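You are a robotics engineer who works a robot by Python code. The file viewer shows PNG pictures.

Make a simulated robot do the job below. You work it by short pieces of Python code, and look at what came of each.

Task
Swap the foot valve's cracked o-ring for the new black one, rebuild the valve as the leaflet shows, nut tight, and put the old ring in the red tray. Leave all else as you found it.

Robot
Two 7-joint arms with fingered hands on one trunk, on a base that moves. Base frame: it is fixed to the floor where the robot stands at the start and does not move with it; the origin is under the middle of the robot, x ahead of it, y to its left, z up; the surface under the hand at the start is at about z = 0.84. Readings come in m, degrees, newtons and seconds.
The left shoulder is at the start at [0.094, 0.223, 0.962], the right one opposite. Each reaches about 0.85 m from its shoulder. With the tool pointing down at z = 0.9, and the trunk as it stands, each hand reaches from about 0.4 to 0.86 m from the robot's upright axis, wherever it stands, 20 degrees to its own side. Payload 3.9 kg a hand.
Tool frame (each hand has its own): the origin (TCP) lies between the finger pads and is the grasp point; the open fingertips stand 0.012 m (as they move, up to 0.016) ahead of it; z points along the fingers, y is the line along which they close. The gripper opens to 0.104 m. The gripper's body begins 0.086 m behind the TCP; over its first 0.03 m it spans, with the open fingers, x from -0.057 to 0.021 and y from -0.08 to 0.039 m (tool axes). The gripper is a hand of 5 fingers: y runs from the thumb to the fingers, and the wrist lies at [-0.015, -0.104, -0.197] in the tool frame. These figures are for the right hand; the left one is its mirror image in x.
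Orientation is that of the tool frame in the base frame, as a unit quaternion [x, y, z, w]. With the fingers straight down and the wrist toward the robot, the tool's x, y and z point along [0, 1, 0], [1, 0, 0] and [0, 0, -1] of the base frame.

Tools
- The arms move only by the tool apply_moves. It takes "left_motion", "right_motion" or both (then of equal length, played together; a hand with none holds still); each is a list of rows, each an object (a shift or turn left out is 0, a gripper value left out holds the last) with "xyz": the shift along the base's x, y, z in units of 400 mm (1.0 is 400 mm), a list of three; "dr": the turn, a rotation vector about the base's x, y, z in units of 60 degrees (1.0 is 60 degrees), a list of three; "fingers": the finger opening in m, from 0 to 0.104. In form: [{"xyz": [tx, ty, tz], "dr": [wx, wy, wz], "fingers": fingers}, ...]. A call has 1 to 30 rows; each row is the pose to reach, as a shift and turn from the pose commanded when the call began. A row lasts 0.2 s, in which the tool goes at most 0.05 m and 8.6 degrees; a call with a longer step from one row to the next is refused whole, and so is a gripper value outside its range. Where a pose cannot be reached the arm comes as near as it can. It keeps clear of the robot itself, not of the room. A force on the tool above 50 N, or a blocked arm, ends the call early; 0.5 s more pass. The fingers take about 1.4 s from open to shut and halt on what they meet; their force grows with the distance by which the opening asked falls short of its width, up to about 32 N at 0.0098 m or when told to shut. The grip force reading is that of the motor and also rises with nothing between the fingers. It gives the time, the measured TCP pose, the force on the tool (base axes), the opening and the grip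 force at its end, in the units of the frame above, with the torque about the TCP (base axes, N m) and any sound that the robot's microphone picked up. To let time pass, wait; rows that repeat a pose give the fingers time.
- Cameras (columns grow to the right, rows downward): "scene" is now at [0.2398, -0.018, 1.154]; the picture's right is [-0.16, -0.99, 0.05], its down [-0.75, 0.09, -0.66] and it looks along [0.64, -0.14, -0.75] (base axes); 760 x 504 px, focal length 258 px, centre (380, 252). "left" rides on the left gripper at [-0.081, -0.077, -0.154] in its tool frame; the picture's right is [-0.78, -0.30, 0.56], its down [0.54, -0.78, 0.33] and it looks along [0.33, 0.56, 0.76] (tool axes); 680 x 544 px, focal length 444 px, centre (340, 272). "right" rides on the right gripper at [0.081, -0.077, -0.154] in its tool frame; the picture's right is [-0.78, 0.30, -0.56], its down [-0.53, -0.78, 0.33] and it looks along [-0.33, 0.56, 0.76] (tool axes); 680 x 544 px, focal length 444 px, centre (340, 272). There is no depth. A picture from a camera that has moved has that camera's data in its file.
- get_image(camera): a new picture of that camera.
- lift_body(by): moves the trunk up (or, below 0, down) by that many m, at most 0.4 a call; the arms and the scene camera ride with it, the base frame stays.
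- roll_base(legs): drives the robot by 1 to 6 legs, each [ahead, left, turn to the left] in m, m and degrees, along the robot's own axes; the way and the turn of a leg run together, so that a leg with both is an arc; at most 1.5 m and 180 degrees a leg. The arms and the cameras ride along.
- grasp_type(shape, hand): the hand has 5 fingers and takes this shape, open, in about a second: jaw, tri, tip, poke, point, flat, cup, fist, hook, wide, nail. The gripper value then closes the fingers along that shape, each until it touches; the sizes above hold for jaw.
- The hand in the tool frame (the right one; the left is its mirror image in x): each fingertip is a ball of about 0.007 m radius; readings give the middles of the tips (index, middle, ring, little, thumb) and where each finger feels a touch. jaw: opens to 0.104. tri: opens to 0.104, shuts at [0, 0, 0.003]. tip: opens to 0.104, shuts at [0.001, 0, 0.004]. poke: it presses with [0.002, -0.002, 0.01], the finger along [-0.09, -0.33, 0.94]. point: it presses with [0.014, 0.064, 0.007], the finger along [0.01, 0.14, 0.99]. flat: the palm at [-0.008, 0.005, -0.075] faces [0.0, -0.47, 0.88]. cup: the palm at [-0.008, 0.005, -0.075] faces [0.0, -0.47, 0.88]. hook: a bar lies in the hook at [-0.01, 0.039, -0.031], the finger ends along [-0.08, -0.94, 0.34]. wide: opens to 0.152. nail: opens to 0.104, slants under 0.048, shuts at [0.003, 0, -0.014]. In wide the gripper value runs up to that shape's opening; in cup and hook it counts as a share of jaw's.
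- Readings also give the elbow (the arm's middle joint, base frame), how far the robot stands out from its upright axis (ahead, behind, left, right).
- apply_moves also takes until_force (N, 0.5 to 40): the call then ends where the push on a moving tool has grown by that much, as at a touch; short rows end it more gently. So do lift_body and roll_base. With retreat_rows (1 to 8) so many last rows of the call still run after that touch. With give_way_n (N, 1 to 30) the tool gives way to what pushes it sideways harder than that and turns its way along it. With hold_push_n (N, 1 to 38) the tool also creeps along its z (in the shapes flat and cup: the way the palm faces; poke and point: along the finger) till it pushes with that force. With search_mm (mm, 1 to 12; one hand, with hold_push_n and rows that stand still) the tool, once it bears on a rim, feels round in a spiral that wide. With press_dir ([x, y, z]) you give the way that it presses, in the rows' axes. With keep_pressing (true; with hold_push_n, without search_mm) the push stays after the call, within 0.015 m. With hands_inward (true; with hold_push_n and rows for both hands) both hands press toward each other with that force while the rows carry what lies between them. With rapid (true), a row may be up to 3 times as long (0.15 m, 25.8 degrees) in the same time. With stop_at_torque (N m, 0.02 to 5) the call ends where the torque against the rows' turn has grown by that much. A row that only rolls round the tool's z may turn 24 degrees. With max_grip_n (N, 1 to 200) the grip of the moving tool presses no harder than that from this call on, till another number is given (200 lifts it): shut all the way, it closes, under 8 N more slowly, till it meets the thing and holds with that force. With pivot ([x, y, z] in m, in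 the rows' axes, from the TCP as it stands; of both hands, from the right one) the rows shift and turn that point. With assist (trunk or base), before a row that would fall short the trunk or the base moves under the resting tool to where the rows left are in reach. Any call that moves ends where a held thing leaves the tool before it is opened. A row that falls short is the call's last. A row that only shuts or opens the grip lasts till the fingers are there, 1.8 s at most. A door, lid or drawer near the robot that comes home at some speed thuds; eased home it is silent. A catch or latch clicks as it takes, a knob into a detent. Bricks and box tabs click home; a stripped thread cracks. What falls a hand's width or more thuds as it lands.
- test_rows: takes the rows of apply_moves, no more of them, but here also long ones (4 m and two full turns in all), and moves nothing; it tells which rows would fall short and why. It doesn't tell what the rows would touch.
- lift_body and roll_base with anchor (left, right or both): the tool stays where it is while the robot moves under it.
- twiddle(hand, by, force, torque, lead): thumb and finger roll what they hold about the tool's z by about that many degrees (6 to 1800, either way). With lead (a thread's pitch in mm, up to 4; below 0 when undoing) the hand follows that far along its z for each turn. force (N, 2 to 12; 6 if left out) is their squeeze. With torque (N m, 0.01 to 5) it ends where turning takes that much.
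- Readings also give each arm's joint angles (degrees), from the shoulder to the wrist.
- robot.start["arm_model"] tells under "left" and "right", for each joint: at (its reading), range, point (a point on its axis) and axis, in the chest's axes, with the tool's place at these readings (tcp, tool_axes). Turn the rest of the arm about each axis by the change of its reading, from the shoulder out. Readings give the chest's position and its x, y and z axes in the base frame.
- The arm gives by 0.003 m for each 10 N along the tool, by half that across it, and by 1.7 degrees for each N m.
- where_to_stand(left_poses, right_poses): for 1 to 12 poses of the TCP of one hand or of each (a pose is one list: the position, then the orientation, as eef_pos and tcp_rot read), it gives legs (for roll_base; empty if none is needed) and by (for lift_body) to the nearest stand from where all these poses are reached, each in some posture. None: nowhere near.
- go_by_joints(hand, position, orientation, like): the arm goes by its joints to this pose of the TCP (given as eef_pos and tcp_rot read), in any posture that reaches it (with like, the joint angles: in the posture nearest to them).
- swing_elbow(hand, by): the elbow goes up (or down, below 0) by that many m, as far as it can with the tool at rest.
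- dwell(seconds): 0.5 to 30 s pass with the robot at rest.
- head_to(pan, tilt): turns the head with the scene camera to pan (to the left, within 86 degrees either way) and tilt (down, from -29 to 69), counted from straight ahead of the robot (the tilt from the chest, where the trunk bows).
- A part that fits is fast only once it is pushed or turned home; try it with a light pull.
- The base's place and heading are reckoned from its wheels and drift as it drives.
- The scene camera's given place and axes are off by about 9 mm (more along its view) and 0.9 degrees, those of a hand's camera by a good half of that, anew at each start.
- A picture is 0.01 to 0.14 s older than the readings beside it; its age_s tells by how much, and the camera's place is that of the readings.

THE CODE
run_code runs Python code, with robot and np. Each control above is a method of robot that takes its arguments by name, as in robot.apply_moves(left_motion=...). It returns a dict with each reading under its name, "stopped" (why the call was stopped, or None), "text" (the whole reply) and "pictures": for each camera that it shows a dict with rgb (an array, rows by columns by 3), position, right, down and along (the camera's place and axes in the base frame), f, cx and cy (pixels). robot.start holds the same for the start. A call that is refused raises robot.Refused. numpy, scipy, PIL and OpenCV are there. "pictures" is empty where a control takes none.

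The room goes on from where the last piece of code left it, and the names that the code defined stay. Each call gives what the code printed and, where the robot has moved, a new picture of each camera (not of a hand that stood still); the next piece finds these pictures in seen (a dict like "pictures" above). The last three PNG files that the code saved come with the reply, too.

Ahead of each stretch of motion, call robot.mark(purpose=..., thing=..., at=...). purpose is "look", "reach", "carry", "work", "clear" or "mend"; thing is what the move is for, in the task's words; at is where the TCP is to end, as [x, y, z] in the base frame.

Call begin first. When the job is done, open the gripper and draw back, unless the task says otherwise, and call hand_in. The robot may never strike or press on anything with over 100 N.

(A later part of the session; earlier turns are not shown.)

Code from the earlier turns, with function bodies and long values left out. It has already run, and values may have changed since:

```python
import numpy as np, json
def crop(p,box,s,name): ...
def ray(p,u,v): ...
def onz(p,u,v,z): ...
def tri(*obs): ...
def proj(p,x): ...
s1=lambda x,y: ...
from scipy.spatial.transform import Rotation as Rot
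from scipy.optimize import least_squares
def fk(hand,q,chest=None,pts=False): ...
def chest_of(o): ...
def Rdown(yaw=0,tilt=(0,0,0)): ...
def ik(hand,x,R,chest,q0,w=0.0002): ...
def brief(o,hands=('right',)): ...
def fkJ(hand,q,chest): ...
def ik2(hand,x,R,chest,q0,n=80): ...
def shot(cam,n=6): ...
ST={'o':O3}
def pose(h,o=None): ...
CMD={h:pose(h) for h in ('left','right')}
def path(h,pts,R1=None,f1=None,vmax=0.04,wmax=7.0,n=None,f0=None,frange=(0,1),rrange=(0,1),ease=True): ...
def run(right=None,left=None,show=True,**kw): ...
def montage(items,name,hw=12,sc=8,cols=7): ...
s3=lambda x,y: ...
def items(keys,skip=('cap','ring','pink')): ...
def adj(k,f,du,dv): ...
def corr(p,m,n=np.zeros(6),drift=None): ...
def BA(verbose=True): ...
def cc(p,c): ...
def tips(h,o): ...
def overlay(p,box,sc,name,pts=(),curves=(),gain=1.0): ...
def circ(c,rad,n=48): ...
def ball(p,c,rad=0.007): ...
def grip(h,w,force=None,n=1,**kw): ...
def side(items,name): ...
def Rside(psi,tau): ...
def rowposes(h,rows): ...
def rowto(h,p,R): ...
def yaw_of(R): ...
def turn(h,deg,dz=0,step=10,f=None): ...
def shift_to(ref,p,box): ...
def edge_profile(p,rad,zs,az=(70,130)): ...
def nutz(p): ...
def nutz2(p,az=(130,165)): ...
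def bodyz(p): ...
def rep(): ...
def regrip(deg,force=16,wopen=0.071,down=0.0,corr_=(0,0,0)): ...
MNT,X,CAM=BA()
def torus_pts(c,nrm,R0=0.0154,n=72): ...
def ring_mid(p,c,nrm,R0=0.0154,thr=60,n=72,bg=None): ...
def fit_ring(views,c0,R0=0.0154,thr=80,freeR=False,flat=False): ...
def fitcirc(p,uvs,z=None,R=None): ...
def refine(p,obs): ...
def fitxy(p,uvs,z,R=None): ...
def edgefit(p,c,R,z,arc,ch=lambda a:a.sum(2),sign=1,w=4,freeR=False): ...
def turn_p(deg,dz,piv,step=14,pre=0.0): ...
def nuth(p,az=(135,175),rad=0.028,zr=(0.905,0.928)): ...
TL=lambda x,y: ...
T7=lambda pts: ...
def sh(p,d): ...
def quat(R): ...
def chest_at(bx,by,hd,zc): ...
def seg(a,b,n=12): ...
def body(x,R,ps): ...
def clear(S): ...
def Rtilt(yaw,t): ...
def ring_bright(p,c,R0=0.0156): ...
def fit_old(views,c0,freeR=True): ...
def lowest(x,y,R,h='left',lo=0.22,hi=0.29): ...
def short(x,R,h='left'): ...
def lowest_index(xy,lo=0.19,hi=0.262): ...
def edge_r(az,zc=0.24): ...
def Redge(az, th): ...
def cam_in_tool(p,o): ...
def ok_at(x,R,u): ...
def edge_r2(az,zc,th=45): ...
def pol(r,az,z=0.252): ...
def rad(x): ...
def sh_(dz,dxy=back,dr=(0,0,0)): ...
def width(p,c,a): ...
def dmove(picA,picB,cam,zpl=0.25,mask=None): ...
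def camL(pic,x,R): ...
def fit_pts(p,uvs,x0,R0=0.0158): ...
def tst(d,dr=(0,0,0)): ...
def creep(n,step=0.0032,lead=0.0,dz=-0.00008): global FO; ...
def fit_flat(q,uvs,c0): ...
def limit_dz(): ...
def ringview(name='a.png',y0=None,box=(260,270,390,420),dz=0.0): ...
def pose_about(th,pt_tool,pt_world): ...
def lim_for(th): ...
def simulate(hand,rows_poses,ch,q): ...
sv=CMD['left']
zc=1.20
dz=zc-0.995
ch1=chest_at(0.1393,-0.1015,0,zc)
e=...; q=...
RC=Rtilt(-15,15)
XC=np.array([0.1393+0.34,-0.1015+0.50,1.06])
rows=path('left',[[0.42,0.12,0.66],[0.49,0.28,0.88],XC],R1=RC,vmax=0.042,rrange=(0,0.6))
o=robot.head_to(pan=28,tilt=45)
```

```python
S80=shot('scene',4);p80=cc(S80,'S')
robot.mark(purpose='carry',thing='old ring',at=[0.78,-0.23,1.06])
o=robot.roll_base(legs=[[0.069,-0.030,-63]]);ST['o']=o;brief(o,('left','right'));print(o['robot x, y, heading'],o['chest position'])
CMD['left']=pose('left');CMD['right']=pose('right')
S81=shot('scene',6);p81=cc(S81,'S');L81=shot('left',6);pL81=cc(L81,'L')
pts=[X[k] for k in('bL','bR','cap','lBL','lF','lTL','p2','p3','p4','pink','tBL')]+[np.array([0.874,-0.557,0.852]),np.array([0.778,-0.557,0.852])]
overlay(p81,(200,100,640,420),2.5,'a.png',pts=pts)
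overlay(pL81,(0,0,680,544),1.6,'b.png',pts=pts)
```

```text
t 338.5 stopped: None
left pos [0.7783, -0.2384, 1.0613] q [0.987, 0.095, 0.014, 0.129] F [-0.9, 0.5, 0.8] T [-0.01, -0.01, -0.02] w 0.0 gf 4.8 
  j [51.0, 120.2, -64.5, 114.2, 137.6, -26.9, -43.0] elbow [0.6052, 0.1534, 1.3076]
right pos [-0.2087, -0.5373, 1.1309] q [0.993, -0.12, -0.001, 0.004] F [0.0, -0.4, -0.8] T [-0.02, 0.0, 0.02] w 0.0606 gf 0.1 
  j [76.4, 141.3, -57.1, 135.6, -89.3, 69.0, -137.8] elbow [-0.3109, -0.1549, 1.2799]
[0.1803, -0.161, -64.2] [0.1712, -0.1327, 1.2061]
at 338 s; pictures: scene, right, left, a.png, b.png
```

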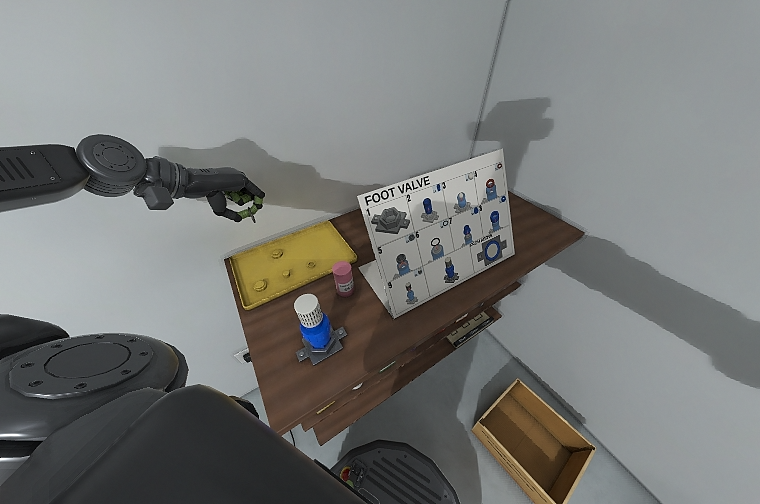

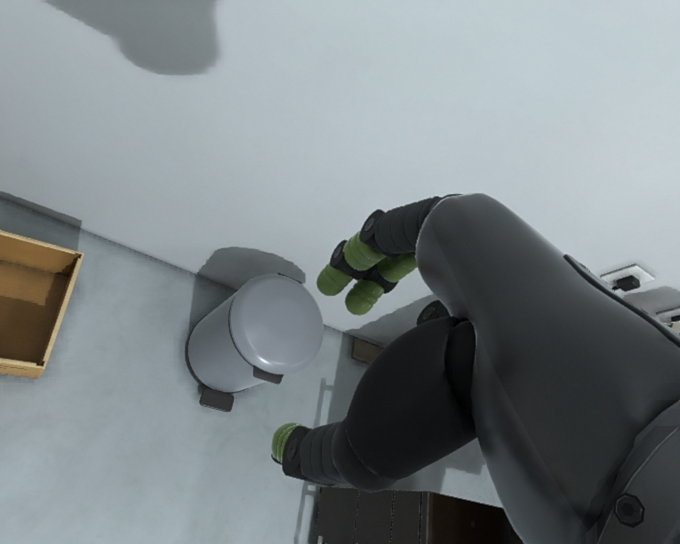

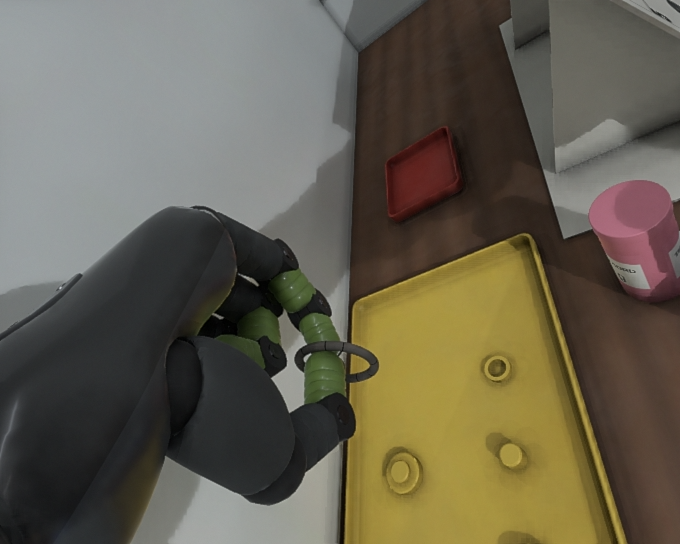

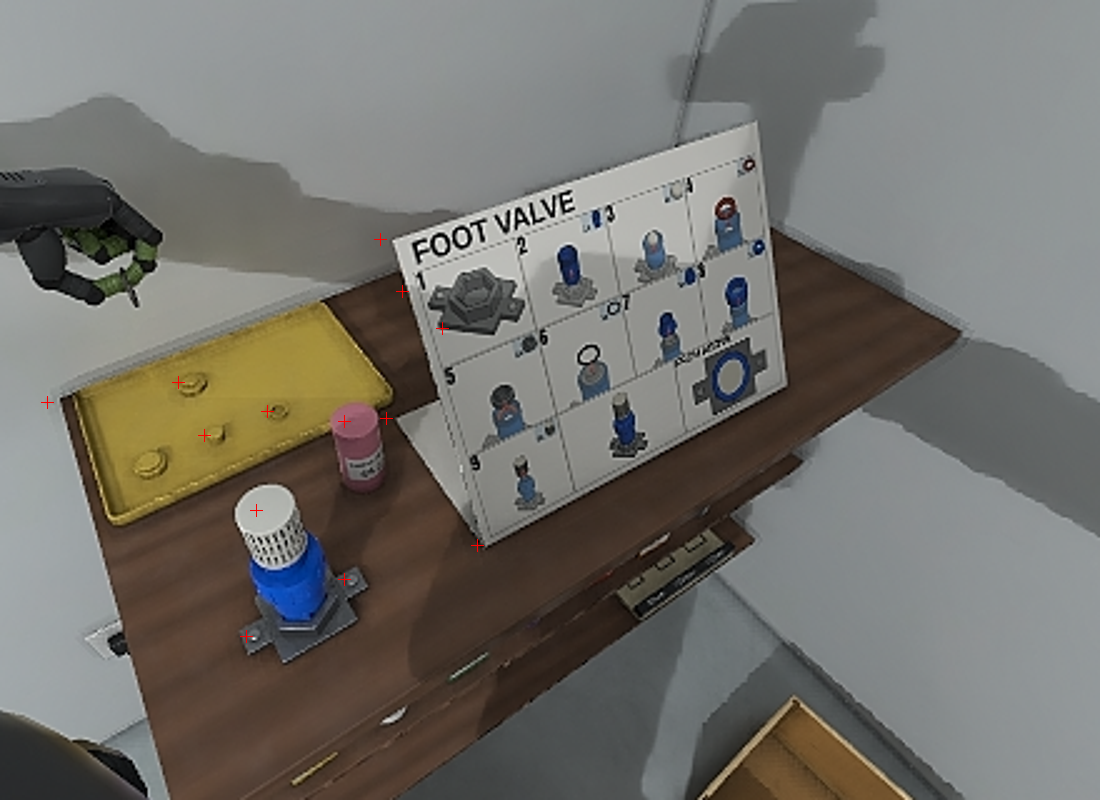

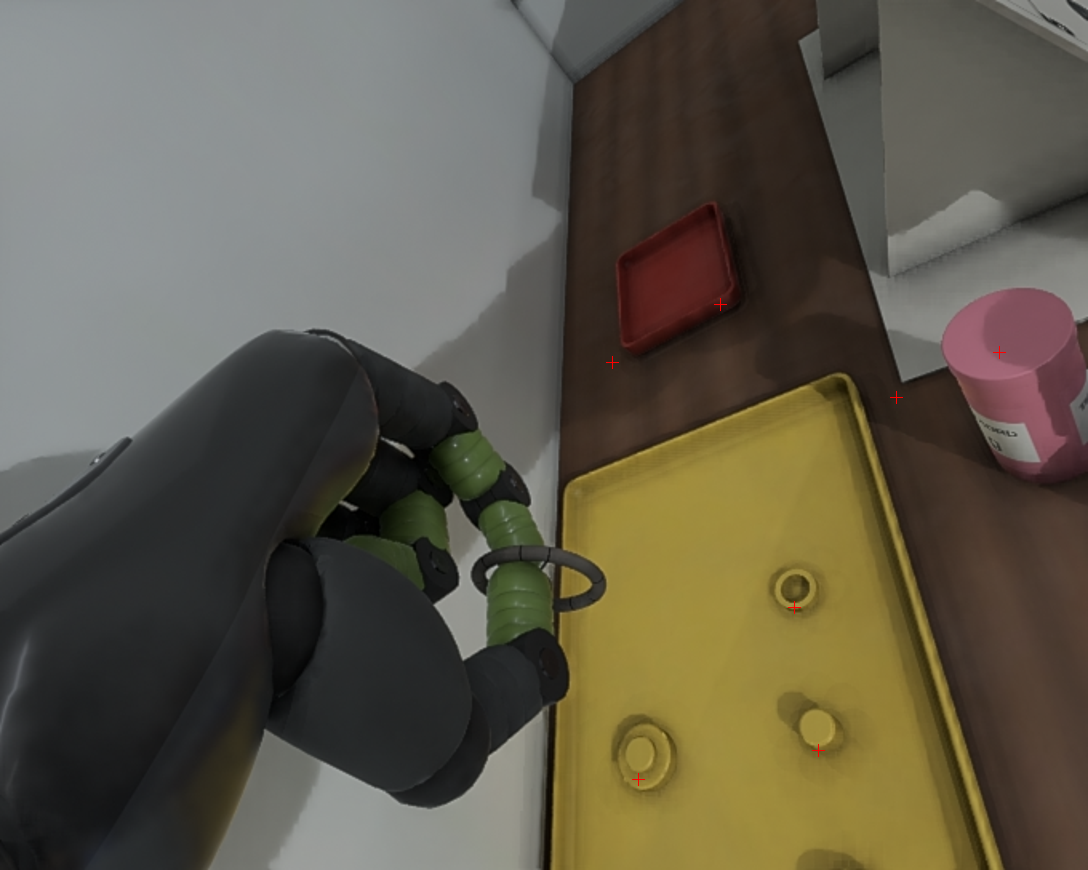

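```python
cn=np.array([onz(pL81,u/1.6,v/1.6,0.853) for u,v in ((616,260),(714,204),(733,290),(623,347))]);print(cn.round(3),cn.mean(0).round(3))
print('foot',onz(pL81,902/1.6,381/1.6,0.841).round(3),onz(pL81,800/1.6,41/1.6,0.841).round(3),'ribs',onz(pL81,889/1.6,275/1.6,0.842).round(3),onz(pL81,825/1.6,78/1.6,0.842).round(3))
print('wall',onz(pL81,560/1.6,450/1.6,0.84).round(3),onz(pL81,574/1.6,82/1.6,0.84).round(3))
lt=onz(p81,200+393/2.5,100+239/2.5,1.106);print('leaf top',lt.round(3),'cap',onz(p81,200+266/2.5,100+508/2.5,1.008).round(3))
# rib edge: vertical?
b=onz(pL81,889/1.6,275/1.6,0.842);print([proj(pL81,b+[0,0,h]).round(0)*1.6 for h in (0,0.05,0.1,0.15)],[proj(pL81,b+[-0.12*h,0,h]).round(0)*1.6 for h in (0.05,0.1,0.15)])
LF=np.array([[0.498+0.15*t,-0.414-0.012*t-s,0.84+0.266*t] for t in np.linspace(0,1,14) for s in np.linspace(0,0.44,23)]+[[b[0]-0.03*t,b[1],0.84+0.26*t] for t in np.linspace(0,1,14)])
VL=np.array([[0.544,-0.245,z] for z in np.linspace(0.85,0.99,8)]);CN=np.array([[0.645,-0.363,z] for z in np.linspace(0.85,0.915,4)])
TC=cn.mean(0)
RT=Rtilt(-82,15);ringoff=np.array([-0.004,-0.002,-0.02])
XT=np.array([TC[0],TC[1]+0.005,0.895])-np.r_[(RT@ringoff)[:2],0];print('XT',XT)
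rows2=path('left',[[0.815,-0.36,1.02],[0.828,-0.50,0.945],XT],R1=RT,vmax=0.036)
print(len(rows2),robot.test_rows(left_motion=rows2+[rowto('left',XT+[0,0,-0.03],RT)])['text'][:300])
for s in simulate('left',rowposes('left',rows2),chest_of(ST['o']),np.array(ST['o']['left_joint angles']))[1::2]:
    c_=clear(body(s[0],s[1],s[4]));print('    ',s[0].round(2),s[2].round(0),round(s[3],4),s[4][3].round(2),{k:round(float(v),3) for k,v in c_.items()})
```

```text
[[ 0.861 -0.682  0.853]
 [ 0.763 -0.675  0.853]
 [ 0.766 -0.563  0.853]
 [ 0.863 -0.567  0.853]] [ 0.813 -0.622  0.853]
foot [ 0.69  -0.431  0.841] [ 0.649 -0.852  0.841] ribs [ 0.672 -0.514  0.842] [ 0.647 -0.767  0.842]
wall [ 0.938 -0.507  0.84 ] [ 0.903 -1.136  0.84 ]
leaf top [ 0.649 -0.426  1.106] cap [ 0.542 -0.244  1.008]
[array([889.6, 275.2]), array([860.8, 220.8]), array([828.8, 158.4]), array([792. ,  86.4])] [array([870.4, 216. ]), array([849.6, 145.6]), array([825.6,  64. ])]
XT [ 0.818  -0.6234  0.895 ]
15 every row is in reach
left fingertips at the last pose, as now bent (base frame): [[0.814, -0.626, 0.879], [0.824, -0.607, 0.919], [0.841, -0.601, 0.926], [0.852, -0.597, 0.93], [0.815, -0.615, 0.878]]
     [ 0.79 -0.27  1.05] [ 42. 114. -56. 110. 132. -25. -37.] 0.0 [0.63 0.13 1.3 ] {'leaf': 0.182, 'valve': 0.184, 'can': 0.203, 'wall': 0.111, 'top': 0.234}
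     [ 0.81 -0.32  1.03] [ 29. 105. -42. 104. 121. -25. -27.] 0.0001 [0.67 0.09 1.27] {'leaf': 0.161, 'valve': 0.173, 'can': 0.185, 'wall': 0.095, 'top': 0.217}
     [ 0.82 -0.38  1.01] [ 20.  85. -21.  96.  95. -38. -13.] 0.0 [0.69 0.05 1.18] {'leaf': 0.12, 'valve': 0.166, 'can': 0.17, 'wall': 0.085, 'top': 0.192}
     [ 0.83 -0.45  0.97] [ 33.  66. -23.  86.  80. -49. -14.] 0.0002 [ 0.69 -0.02  1.09] {'leaf': 0.07, 'valve': 0.167, 'can': 0.146, 'wall': 0.077, 'top': 0.157}
     [ 0.83 -0.51  0.94] [ 42.  54. -28.  74.  74. -49. -19.] 0.0 [ 0.69 -0.09  1.07] {'leaf': 0.047, 'valve': 0.119, 'can': 0.122, 'wall': 0.075, 'top': 0.125}
     [ 0.83 -0.56  0.92] [ 50.  44. -32.  61.  71. -48. -24.] 0.0 [ 0.67 -0.15  1.06] {'leaf': 0.054, 'valve': 0.075, 'can': 0.121, 'wall': 0.077, 'top': 0.101}
     [ 0.82 -0.61  0.9 ] [ 56.  35. -34.  48.  70. -46. -30.] 0.0 [ 0.65 -0.2   1.06] {'leaf': 0.032, 'valve': 0.043, 'can': 0.095, 'wall': 0.082, 'top': 0.084}
at 338 s; pictures: scene
```

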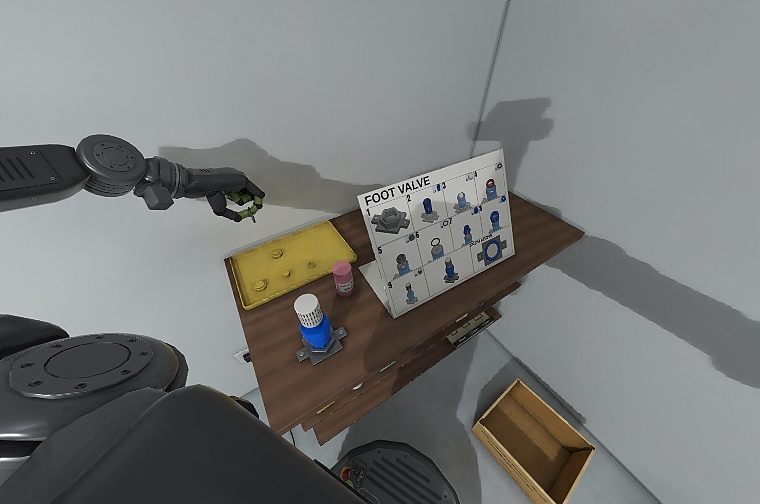

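```python
RT=Rtilt(-85,17)
XM=np.array([0.826,-0.54,0.925])
rows2=path('left',[[0.81,-0.36,1.015],XM],R1=RT,vmax=0.038)
print(len(rows2),robot.test_rows(left_motion=rows2)['text'][:60])
robot.mark(purpose='carry',thing='old ring',at=[0.82,-0.612,0.858])
o=run(left=rows2)
x,R=pose('left');_,_,ps,_=fkJ('left',o['left_joint angles'],chest_of(o));print({k:round(float(v),3) for k,v in clear(body(x,R,ps)).items()})
L82=shot('left',6);pL82=cc(L82,'L')
for XT in (np.array([0.822,-0.612,0.858]),):
    rows3=path('left',[[0.824,-0.595,0.89],XT],vmax=0.02)
    for s in simulate('left',rowposes('left',rows3),chest_of(o),np.array(o['left_joint angles']))[1::2]+simulate('left',rowposes('left',rows3),chest_of(o),np.array(o['left_joint angles']))[-1:]:
        c_=clear(body(s[0],s[1],s[4]));print('    ',s[0].round(3),s[2].round(0),round(s[3],4),s[4][3].round(2),{k:round(float(v),3) for k,v in c_.items()})
overlay(pL82,(200,100,600,500),2.5,'a.png',pts=list(cn),gain=1.5)
```

```text
12 every row is in reach
left fingertips at the last pose, as n
t 342.0 stopped: None
left pos [0.8295, -0.5399, 0.9248] q [0.988, 0.042, 0.005, 0.147] F [0.4, 0.4, -0.2] T [0.0, -0.02, 0.0] w 0.0 gf 4.9 
  j [49.3, 51.4, -38.6, 65.4, 84.2, -43.8, -29.1] elbow [0.6859, -0.1182, 1.0738]
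  > left joints allow a turn about the tool's z of: [40.0, -150.0]
{'leaf': 0.061, 'valve': 0.106, 'can': 0.116, 'wall': 0.072, 'top': 0.106}
     [ 0.825 -0.564  0.915] [ 52.  47. -40.  59.  83. -43. -31.] 0.0 [ 0.68 -0.14  1.07] {'leaf': 0.063, 'valve': 0.087, 'can': 0.116, 'wall': 0.076, 'top': 0.096}
     [ 0.824 -0.592  0.894] [ 55.  40. -40.  50.  83. -42. -37.] 0.0 [ 0.67 -0.18  1.06] {'leaf': 0.047, 'valve': 0.062, 'can': 0.105, 'wall': 0.077, 'top': 0.075}
     [ 0.823 -0.608  0.868] [ 56.  35. -39.  41.  85. -40. -44.] 0.0 [ 0.65 -0.2   1.06] {'leaf': 0.037, 'valve': 0.041, 'can': 0.083, 'wall': 0.079, 'top': 0.049}
     [ 0.822 -0.612  0.858] [ 57.  33. -39.  38.  86. -40. -47.] 0.0 [ 0.65 -0.21  1.06] {'leaf': 0.034, 'valve': 0.034, 'can': 0.075, 'wall': 0.08, 'top': 0.039}
at 342 s; pictures: scene, left, a.png
```

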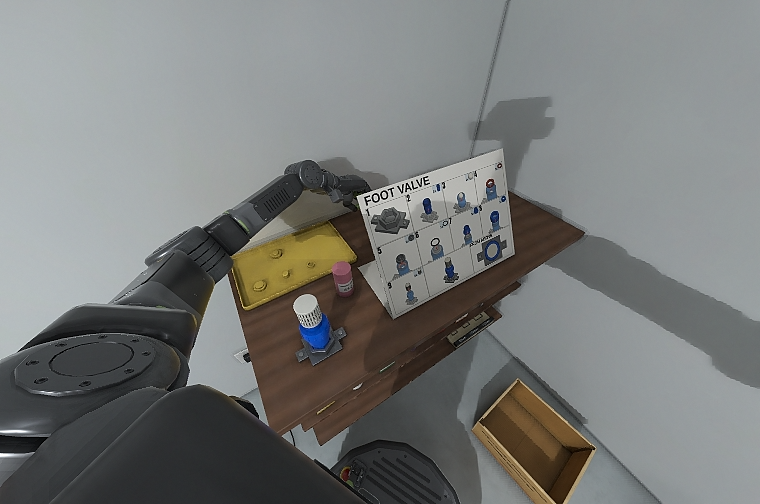

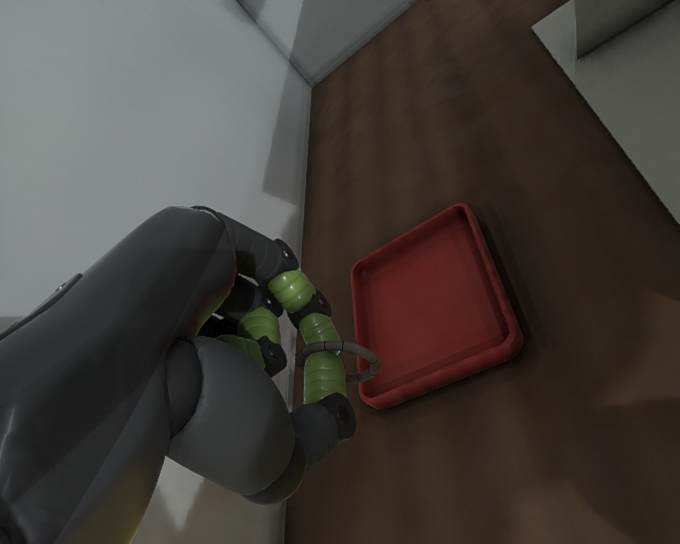

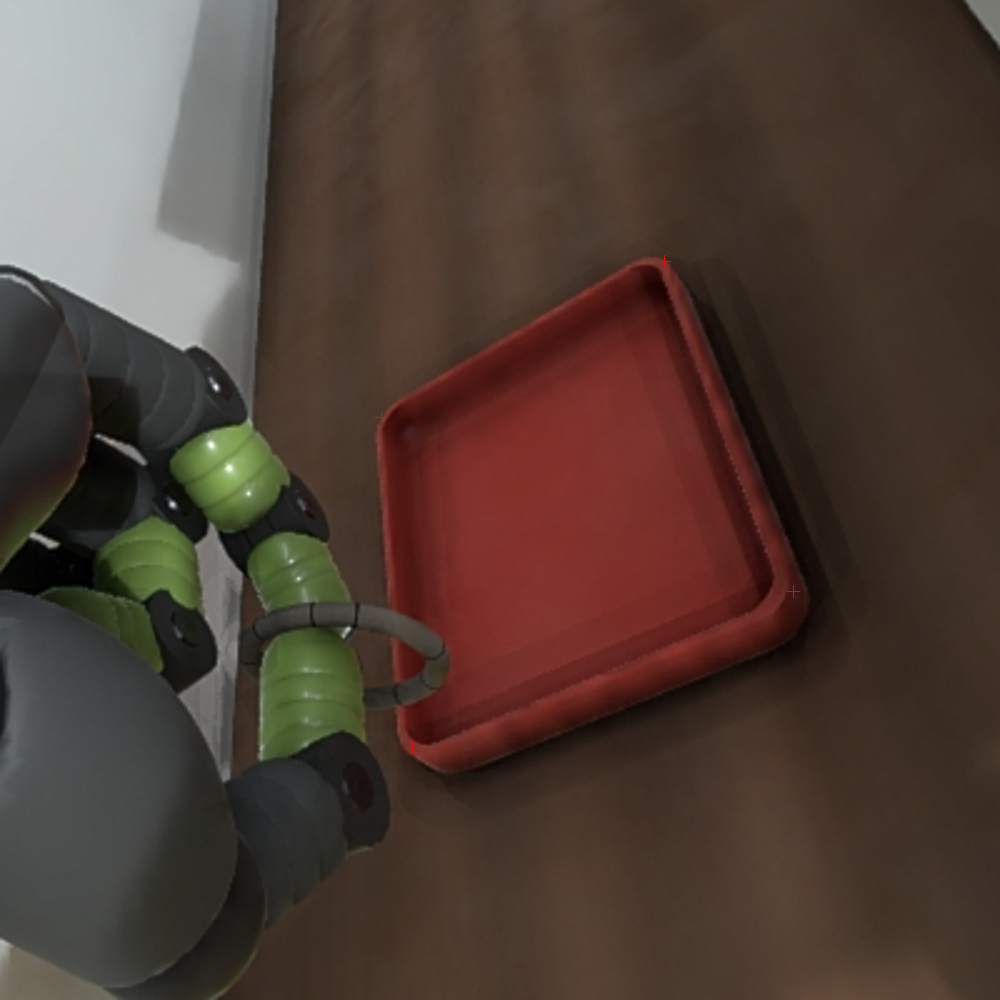

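```python
XT=np.array([0.819,-0.616,0.860]);CMD['left']=pose('left')
rows3=path('left',[[0.822,-0.595,0.897],XT+[0,0.002,0.012],XT],R1=Rtilt(-85,15),vmax=0.018)
print(len(rows3),robot.test_rows(left_motion=rows3)['text'][:60])
robot.mark(purpose='carry',thing='old ring',at=list(map(float,XT)))
o=run(left=rows3)
x,R=pose('left');_,_,ps,_=fkJ('left',o['left_joint angles'],chest_of(o));print({k:round(float(v),3) for k,v in clear(body(x,R,ps)).items()})
L83=shot('left',4);pL83=cc(L83,'L')
overlay(pL83,(200,200,520,500),3,'a.png',pts=list(cn),gain=1.8)
```

```text
8 every row is in reach
left fingertips at the last pose, as n
t 344.0 stopped: None
left pos [0.817, -0.6181, 0.86] q [0.99, 0.045, 0.008, 0.134] F [-0.1, 0.0, -0.4] T [-0.01, -0.01, 0.03] w 0.0 gf 4.5 
  j [57.4, 32.9, -39.7, 38.4, 82.8, -40.5, -43.1] elbow [0.6474, -0.2194, 1.0622]
  > left joints allow a turn about the tool's z of: [10.0, 0.0]
{'leaf': 0.028, 'valve': 0.034, 'can': 0.076, 'wall': 0.085, 'top': 0.043}
at 344 s; pictures: scene, left, a.png
```

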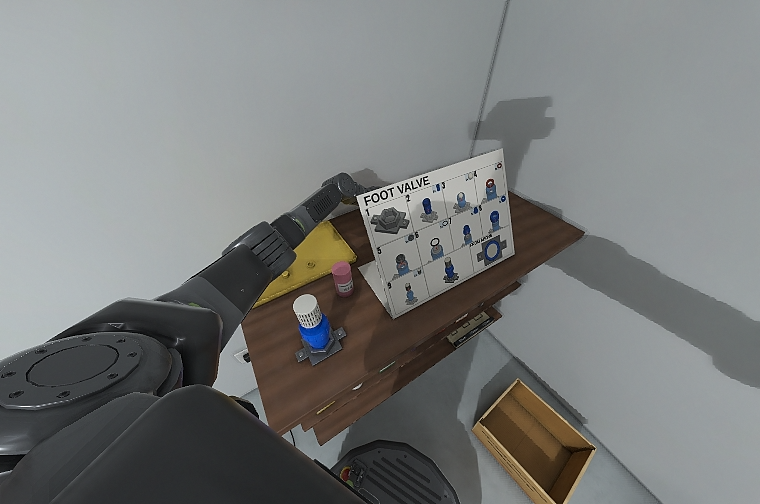

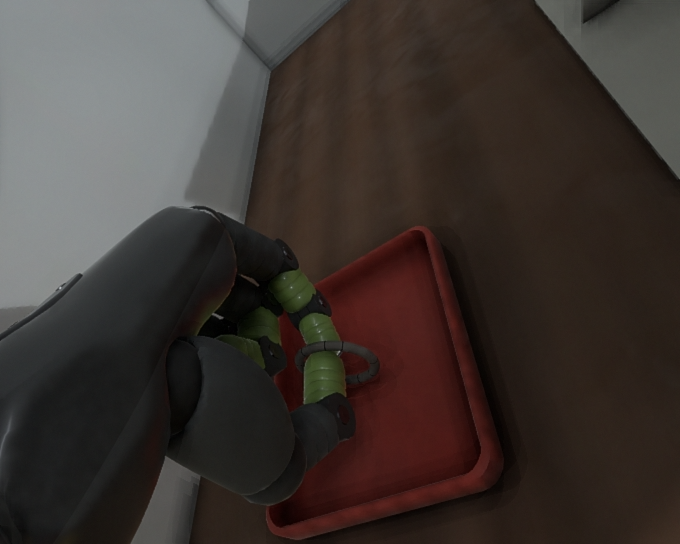

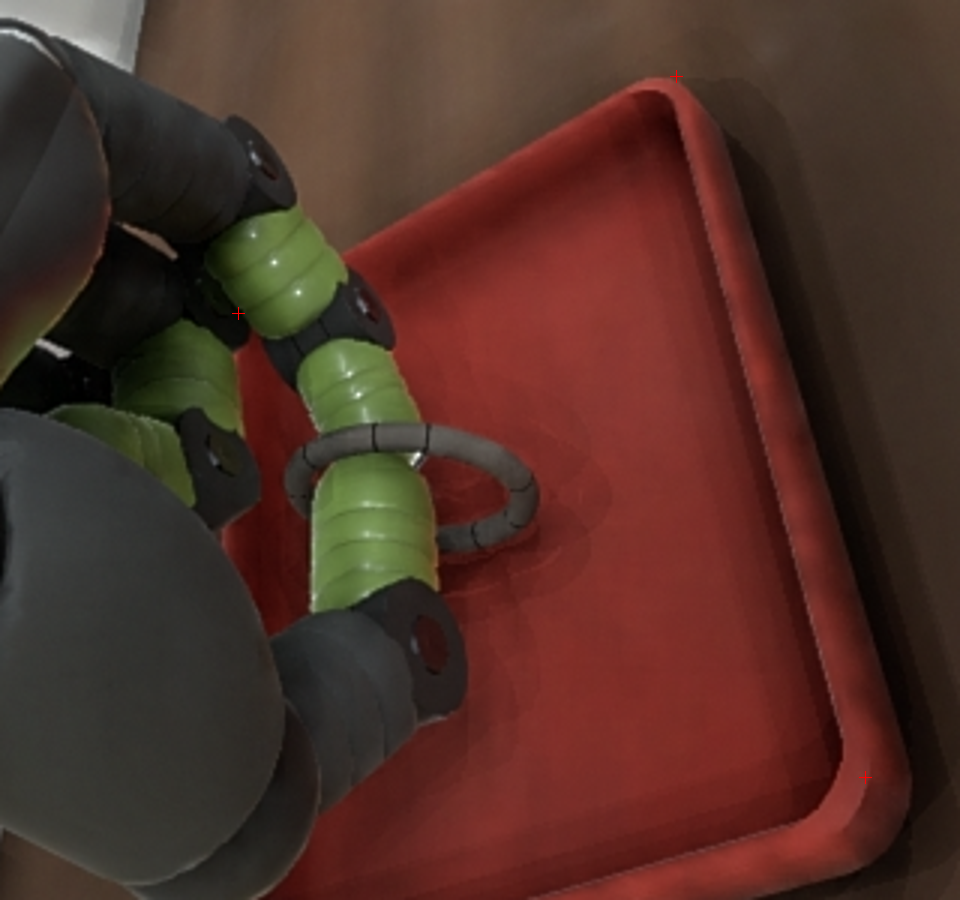

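```python
robot.mark(purpose='clear',thing='old ring',at=list(map(float,XT+[0,0,0.004])))
o=run(left=[{'xyz':[0,0,0],'fingers':0.008},{'xyz':[0,0,0],'fingers':0.018},{'xyz':[0,0,0.002/0.4],'fingers':0.03},{'xyz':[0,0,0.004/0.4],'fingers':0.042}])
L84=shot('left',4);pL84=cc(L84,'L')
overlay(pL84,(200,200,520,500),3,'a.png',gain=1.8)
```

```text
t 346.1 stopped: None
left pos [0.8153, -0.6188, 0.8662] q [0.99, 0.045, 0.004, 0.132] F [0.2, -0.3, -0.4] T [0.03, 0.02, 0.0] w 0.0413 gf 0.1 
  j [57.8, 33.2, -39.9, 38.7, 82.5, -41.2, -42.1] elbow [0.6491, -0.2209, 1.066]
  > left joints allow a turn about the tool's z of: [10.0, 0.0]
at 346 s; pictures: scene, left, a.png
```

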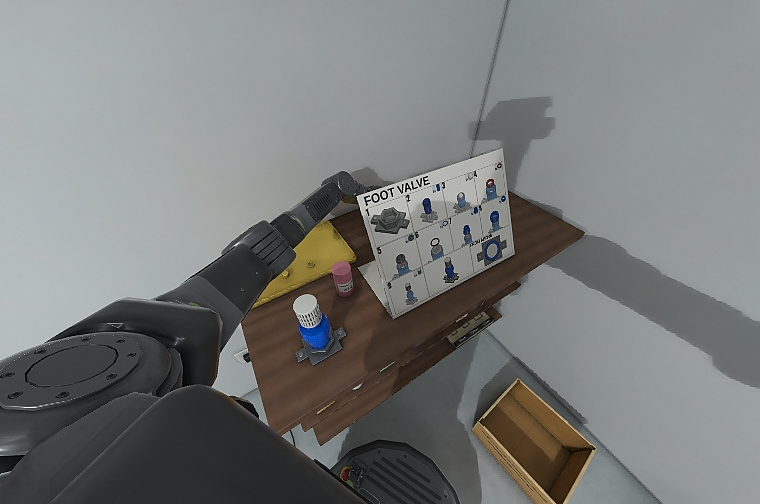

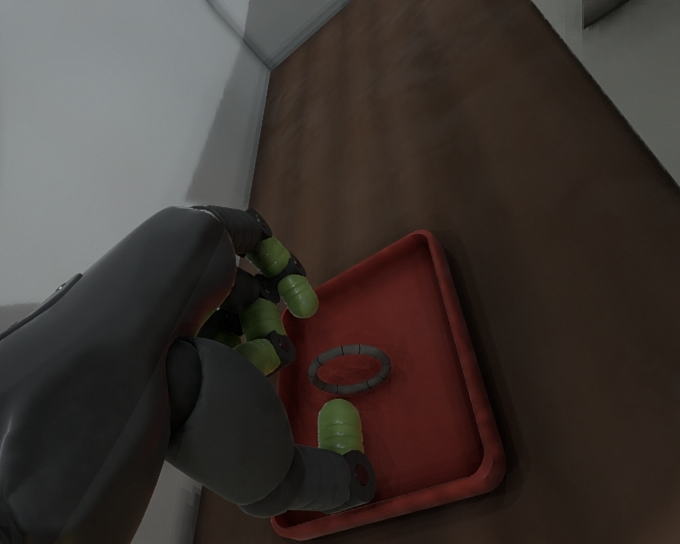

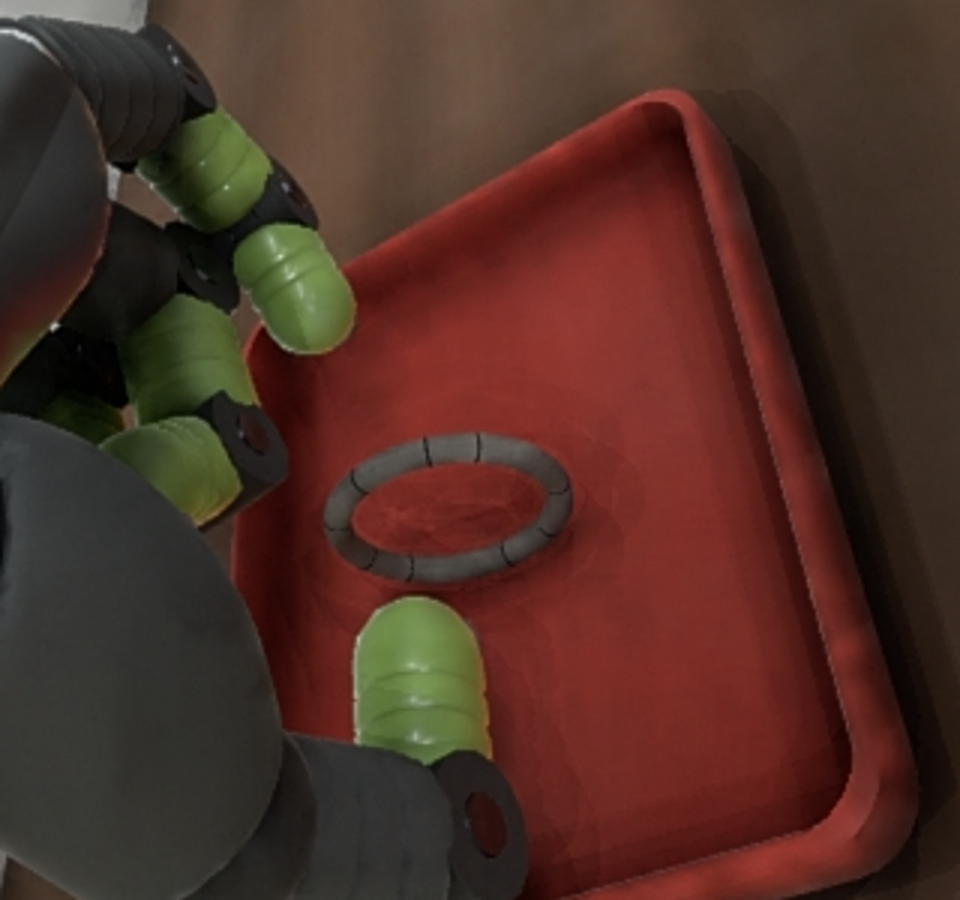

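```python
uvs=[(200+u/3,200+v/3) for u,v in ((428,452),(478,448),(530,462),(558,492),(550,528),(506,552),(460,567),(411,568),(372,560),(338,528),(358,482))]
def ringV(y,n=240):
    a=np.array([np.cos(y[2]),np.sin(y[2]),0]);b=np.array([-np.sin(y[2])*np.sin(y[3]),np.cos(y[2])*np.sin(y[3]),np.cos(y[3])])
    t=np.linspace(0,2*np.pi,n,endpoint=False);base=np.array([y[0],y[1],y[4]])
    return base+0.0157*(b+np.outer(np.cos(t),a)+np.outer(np.sin(t),b))
def f(y):
    uv=np.array([proj(pL84,q) for q in ringV(y)]);r=[]
    for q in np.array(uvs):
        j=np.argmin(np.linalg.norm(uv-q,axis=1));t=uv[(j+1)%240]-uv[j-1];t/=np.linalg.norm(t);r.append((q-uv[j])@[-t[1],t[0]])
    return np.r_[r,(y[4]-0.846)*300]
rr=least_squares(f,[0.81,-0.618,0.1,0,0.846],x_scale=[.001,.001,.05,.05,.001]);print(rr.x,rr.fun.round(1))
Pv=ringV(rr.x);top=Pv[Pv[:,2].argmax()];print('top',top,'tips',tips('left',ST['o'])[[0,4]].round(4))
```

```text
[ 0.8098 -0.6123  0.0083  0.014   0.8476] [-0.  -0.3  0.2  0.1 -0.9  0.8  0.   0.1 -0.3 -0.2  0.   0.5]
top [ 0.8098 -0.6118  0.879 ] tips [[ 0.8166 -0.6426  0.8872]
 [ 0.8116 -0.5869  0.872 ]]
at 346 s; pictures: none, as the robot has not moved
```

```python
CMD['left']=pose('left');x0,R0_=CMD['left'];R10=Rtilt(-85,10);it=np.array([-0.002,0.0285,-0.0138])
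def at_index(p,R): return np.array(p)-R@it
W=[(at_index([0.814,-0.636,0.8825],Rtilt(-85,12.5)),Rtilt(-85,12.5)),(at_index([0.812,-0.628,0.880],R10),R10),(at_index([0.811,-0.621,0.880],R10),R10),(at_index([0.811,-0.616,0.880],R10),R10),(at_index([0.811,-0.611,0.8815],R10),R10),
   (at_index([0.813,-0.603,0.893],R10),R10),(at_index([0.817,-0.590,0.915],Rtilt(-85,12)),Rtilt(-85,12)),(at_index([0.822,-0.570,0.94],Rtilt(-85,15)),Rtilt(-85,15))]
rows=[rowto('left',x,R) for x,R in W]
for s in simulate('left',W,chest_of(ST['o']),np.array(ST['o']['left_joint angles'])):
    c_=clear(body(s[0],s[1],s[4]));print(s[0].round(3),s[2][3].round(0),round(s[3],4),{k:round(float(v),3) for k,v in c_.items()},(s[0]+s[1]@[-0.002,-0.0285,-0.015]).round(3))
t=robot.test_rows(left_motion=rows)['text'];print(t[:60])
if t.startswith('every'):
    robot.mark(purpose='clear',thing='old ring',at=list(map(float,W[-1][0])))
    o=run(left=rows)
    L85=shot('left',4);pL85=cc(L85,'L');overlay(pL85,(280,170,560,450),3,'a.png',gain=1.8)
```

```text
[ 0.814 -0.611  0.863] 39.0 0.0 {'leaf': 0.028, 'valve': 0.039, 'can': 0.082, 'wall': 0.087, 'top': 0.047} [ 0.809 -0.58   0.871]
[ 0.812 -0.602  0.861] 41.0 0.0 {'leaf': 0.027, 'valve': 0.043, 'can': 0.086, 'wall': 0.089, 'top': 0.048} [ 0.807 -0.572  0.871]
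[ 0.811 -0.595  0.861] 44.0 0.0 {'leaf': 0.027, 'valve': 0.047, 'can': 0.087, 'wall': 0.09, 'top': 0.048} [ 0.806 -0.565  0.871]
[ 0.811 -0.59   0.861] 46.0 0.0001 {'leaf': 0.028, 'valve': 0.051, 'can': 0.089, 'wall': 0.09, 'top': 0.048} [ 0.806 -0.56   0.871]
[ 0.811 -0.585  0.863] 48.0 0.0001 {'leaf': 0.03, 'valve': 0.054, 'can': 0.091, 'wall': 0.09, 'top': 0.049} [ 0.806 -0.555  0.873]
[ 0.813 -0.577  0.874] 52.0 0.0 {'leaf': 0.036, 'valve': 0.063, 'can': 0.102, 'wall': 0.088, 'top': 0.061} [ 0.808 -0.547  0.884]
[ 0.817 -0.565  0.896] 57.0 0.0 {'leaf': 0.049, 'valve': 0.079, 'can': 0.112, 'wall': 0.084, 'top': 0.081} [ 0.812 -0.534  0.904]
[ 0.822 -0.546  0.919] 64.0 0.0 {'leaf': 0.055, 'valve': 0.1, 'can': 0.115, 'wall': 0.08, 'top': 0.102} [ 0.817 -0.515  0.926]
every row is in reach
left fingertips at the last pose, as n
t 348.3 stopped: None
left pos [0.823, -0.5458, 0.9174] q [0.991, 0.044, 0.009, 0.127] F [0.2, -0.4, -0.1] T [0.03, 0.03, -0.02] w 0.0412 gf 0.0 
  j [50.7, 50.5, -40.7, 64.9, 81.5, -44.6, -26.6] elbow [0.684, -0.1246, 1.0763]
  > left joints allow a turn about the tool's z of: [40.0, -140.0]
at 348 s; pictures: scene, left, a.png
```

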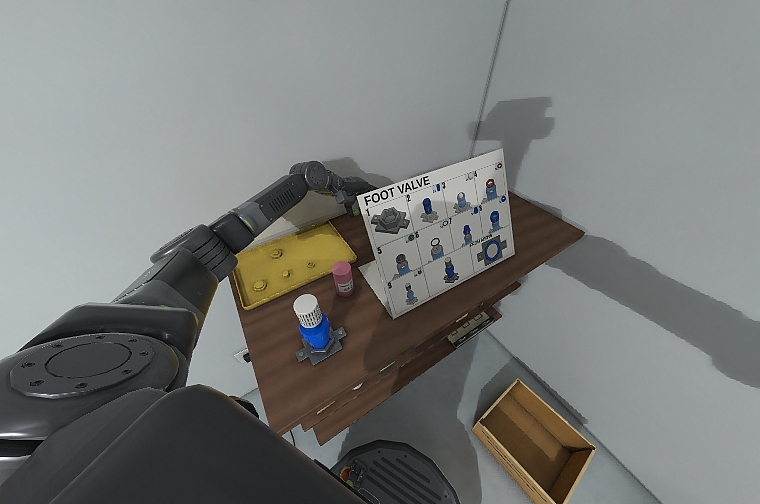

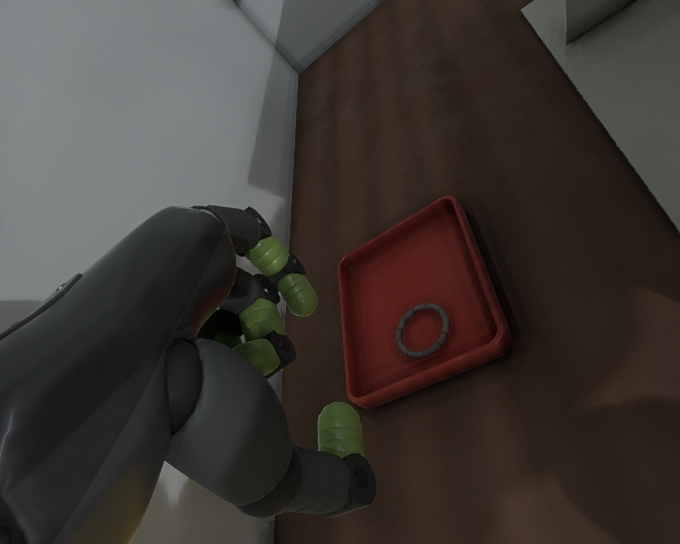

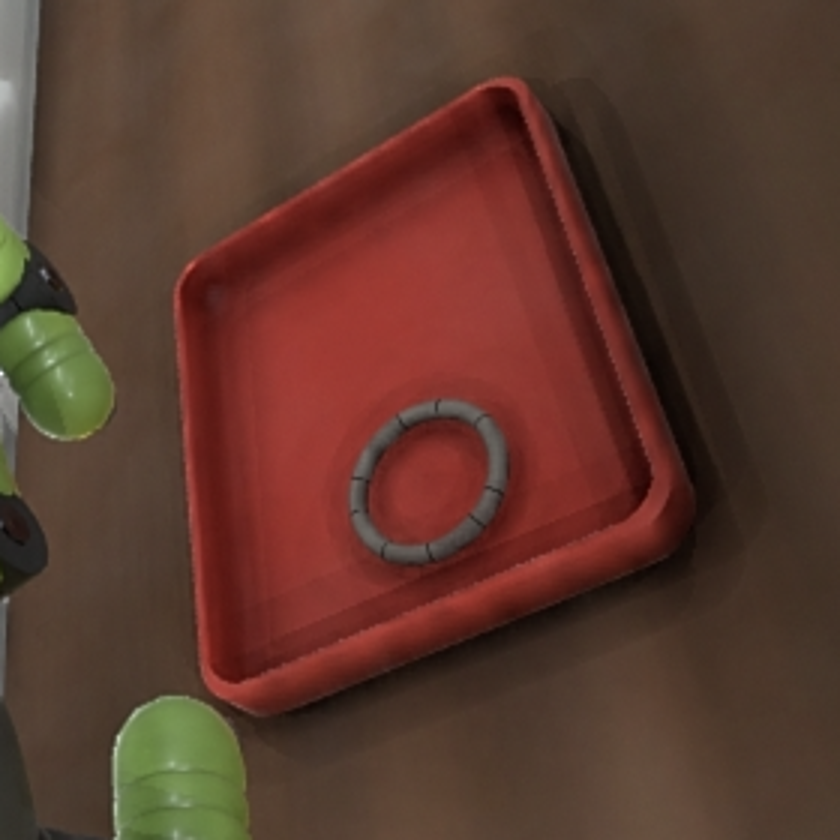

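```python
XE=np.array([0.775,-0.22,1.09])
rows=path('left',[[0.81,-0.36,1.02],XE],R1=Rtilt(-78,15),f1=0.09,frange=(0.3,1),vmax=0.04)
t=robot.test_rows(left_motion=rows)['text'];print(len(rows),t[:60])
if t.startswith('every'):
    robot.mark(purpose='clear',thing='old ring',at=list(map(float,XE)))
    o=run(left=rows)
    S90=shot('scene',8);L90=shot('left',6)
    side([(S81,(260,240,400,380),4,dict(gain=1.2)),(S90,(260,240,400,380),4,dict(gain=1.2))],'a.png')
    crop(S90,(355,140,525,325),5.5,'b.png')
```

```text
12 every row is in reach
left fingertips at the last pose, as n
t 351.9 stopped: None
left pos [0.7755, -0.2185, 1.088] q [0.986, 0.104, 0.017, 0.128] F [0.8, 0.4, -0.2] T [-0.01, -0.03, 0.0] w 0.0879 gf 0.0 
  j [52.1, 125.2, -62.7, 115.1, 140.6, -30.4, -43.4] elbow [0.577, 0.1675, 1.3215]
  > left joints allow a turn about the tool's z of: [110.0, -40.0]
at 352 s; pictures: scene, left, a.png, b.png
```

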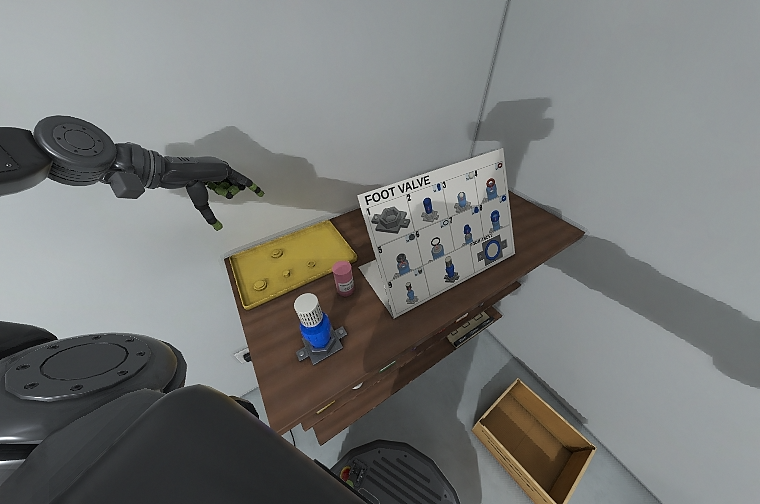

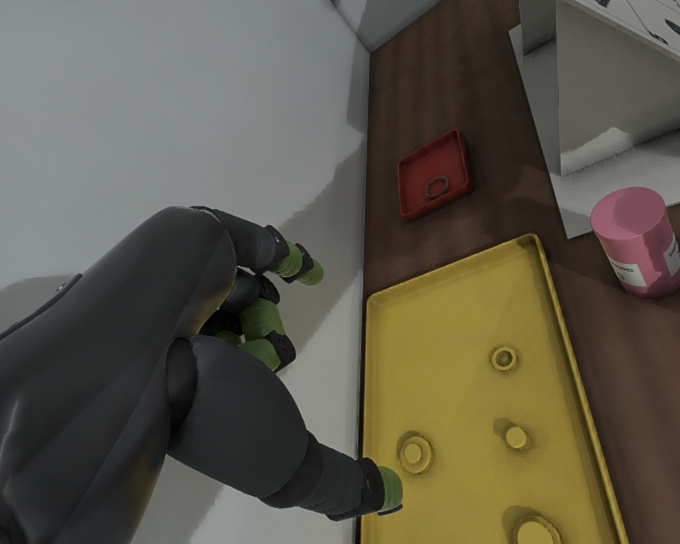

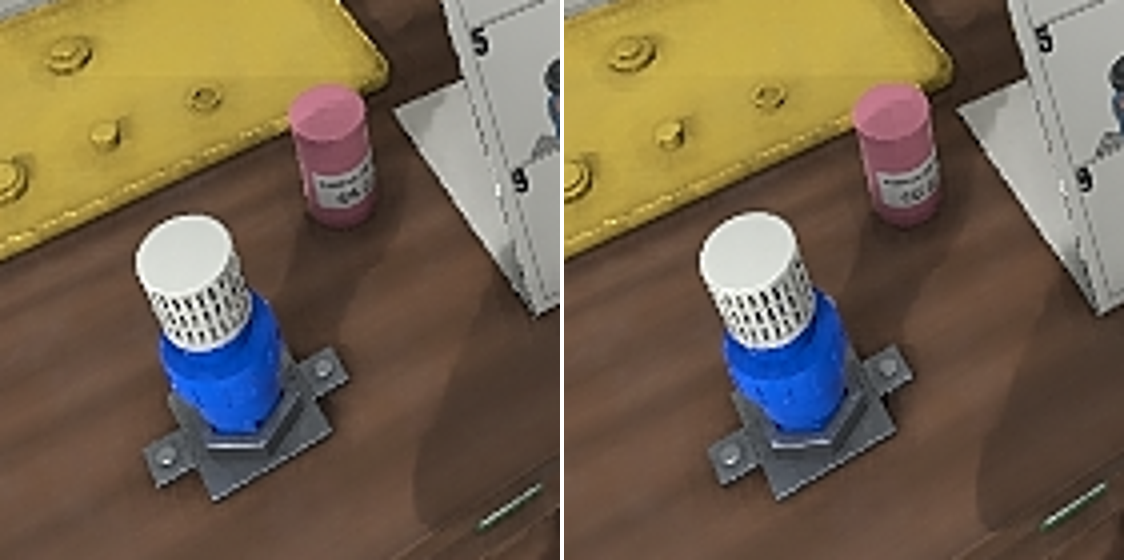

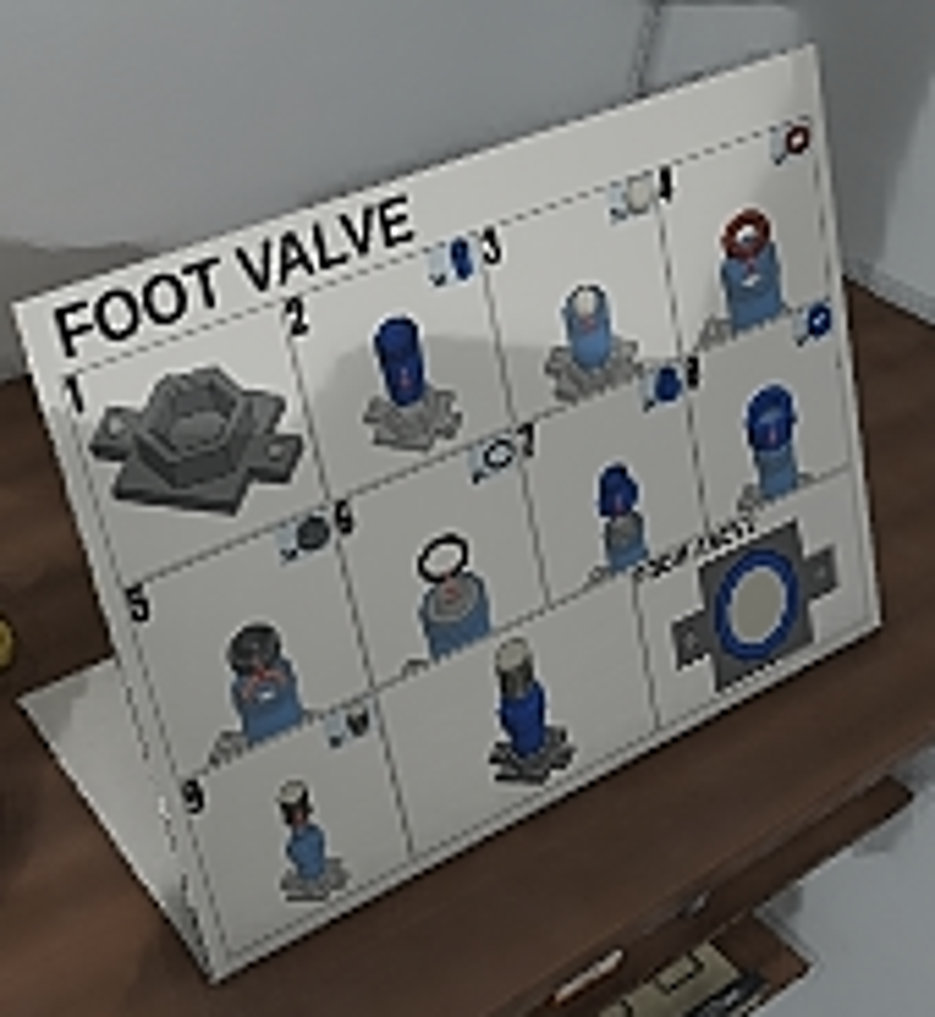

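Request:
hand_in()

```text
Handed in.
```

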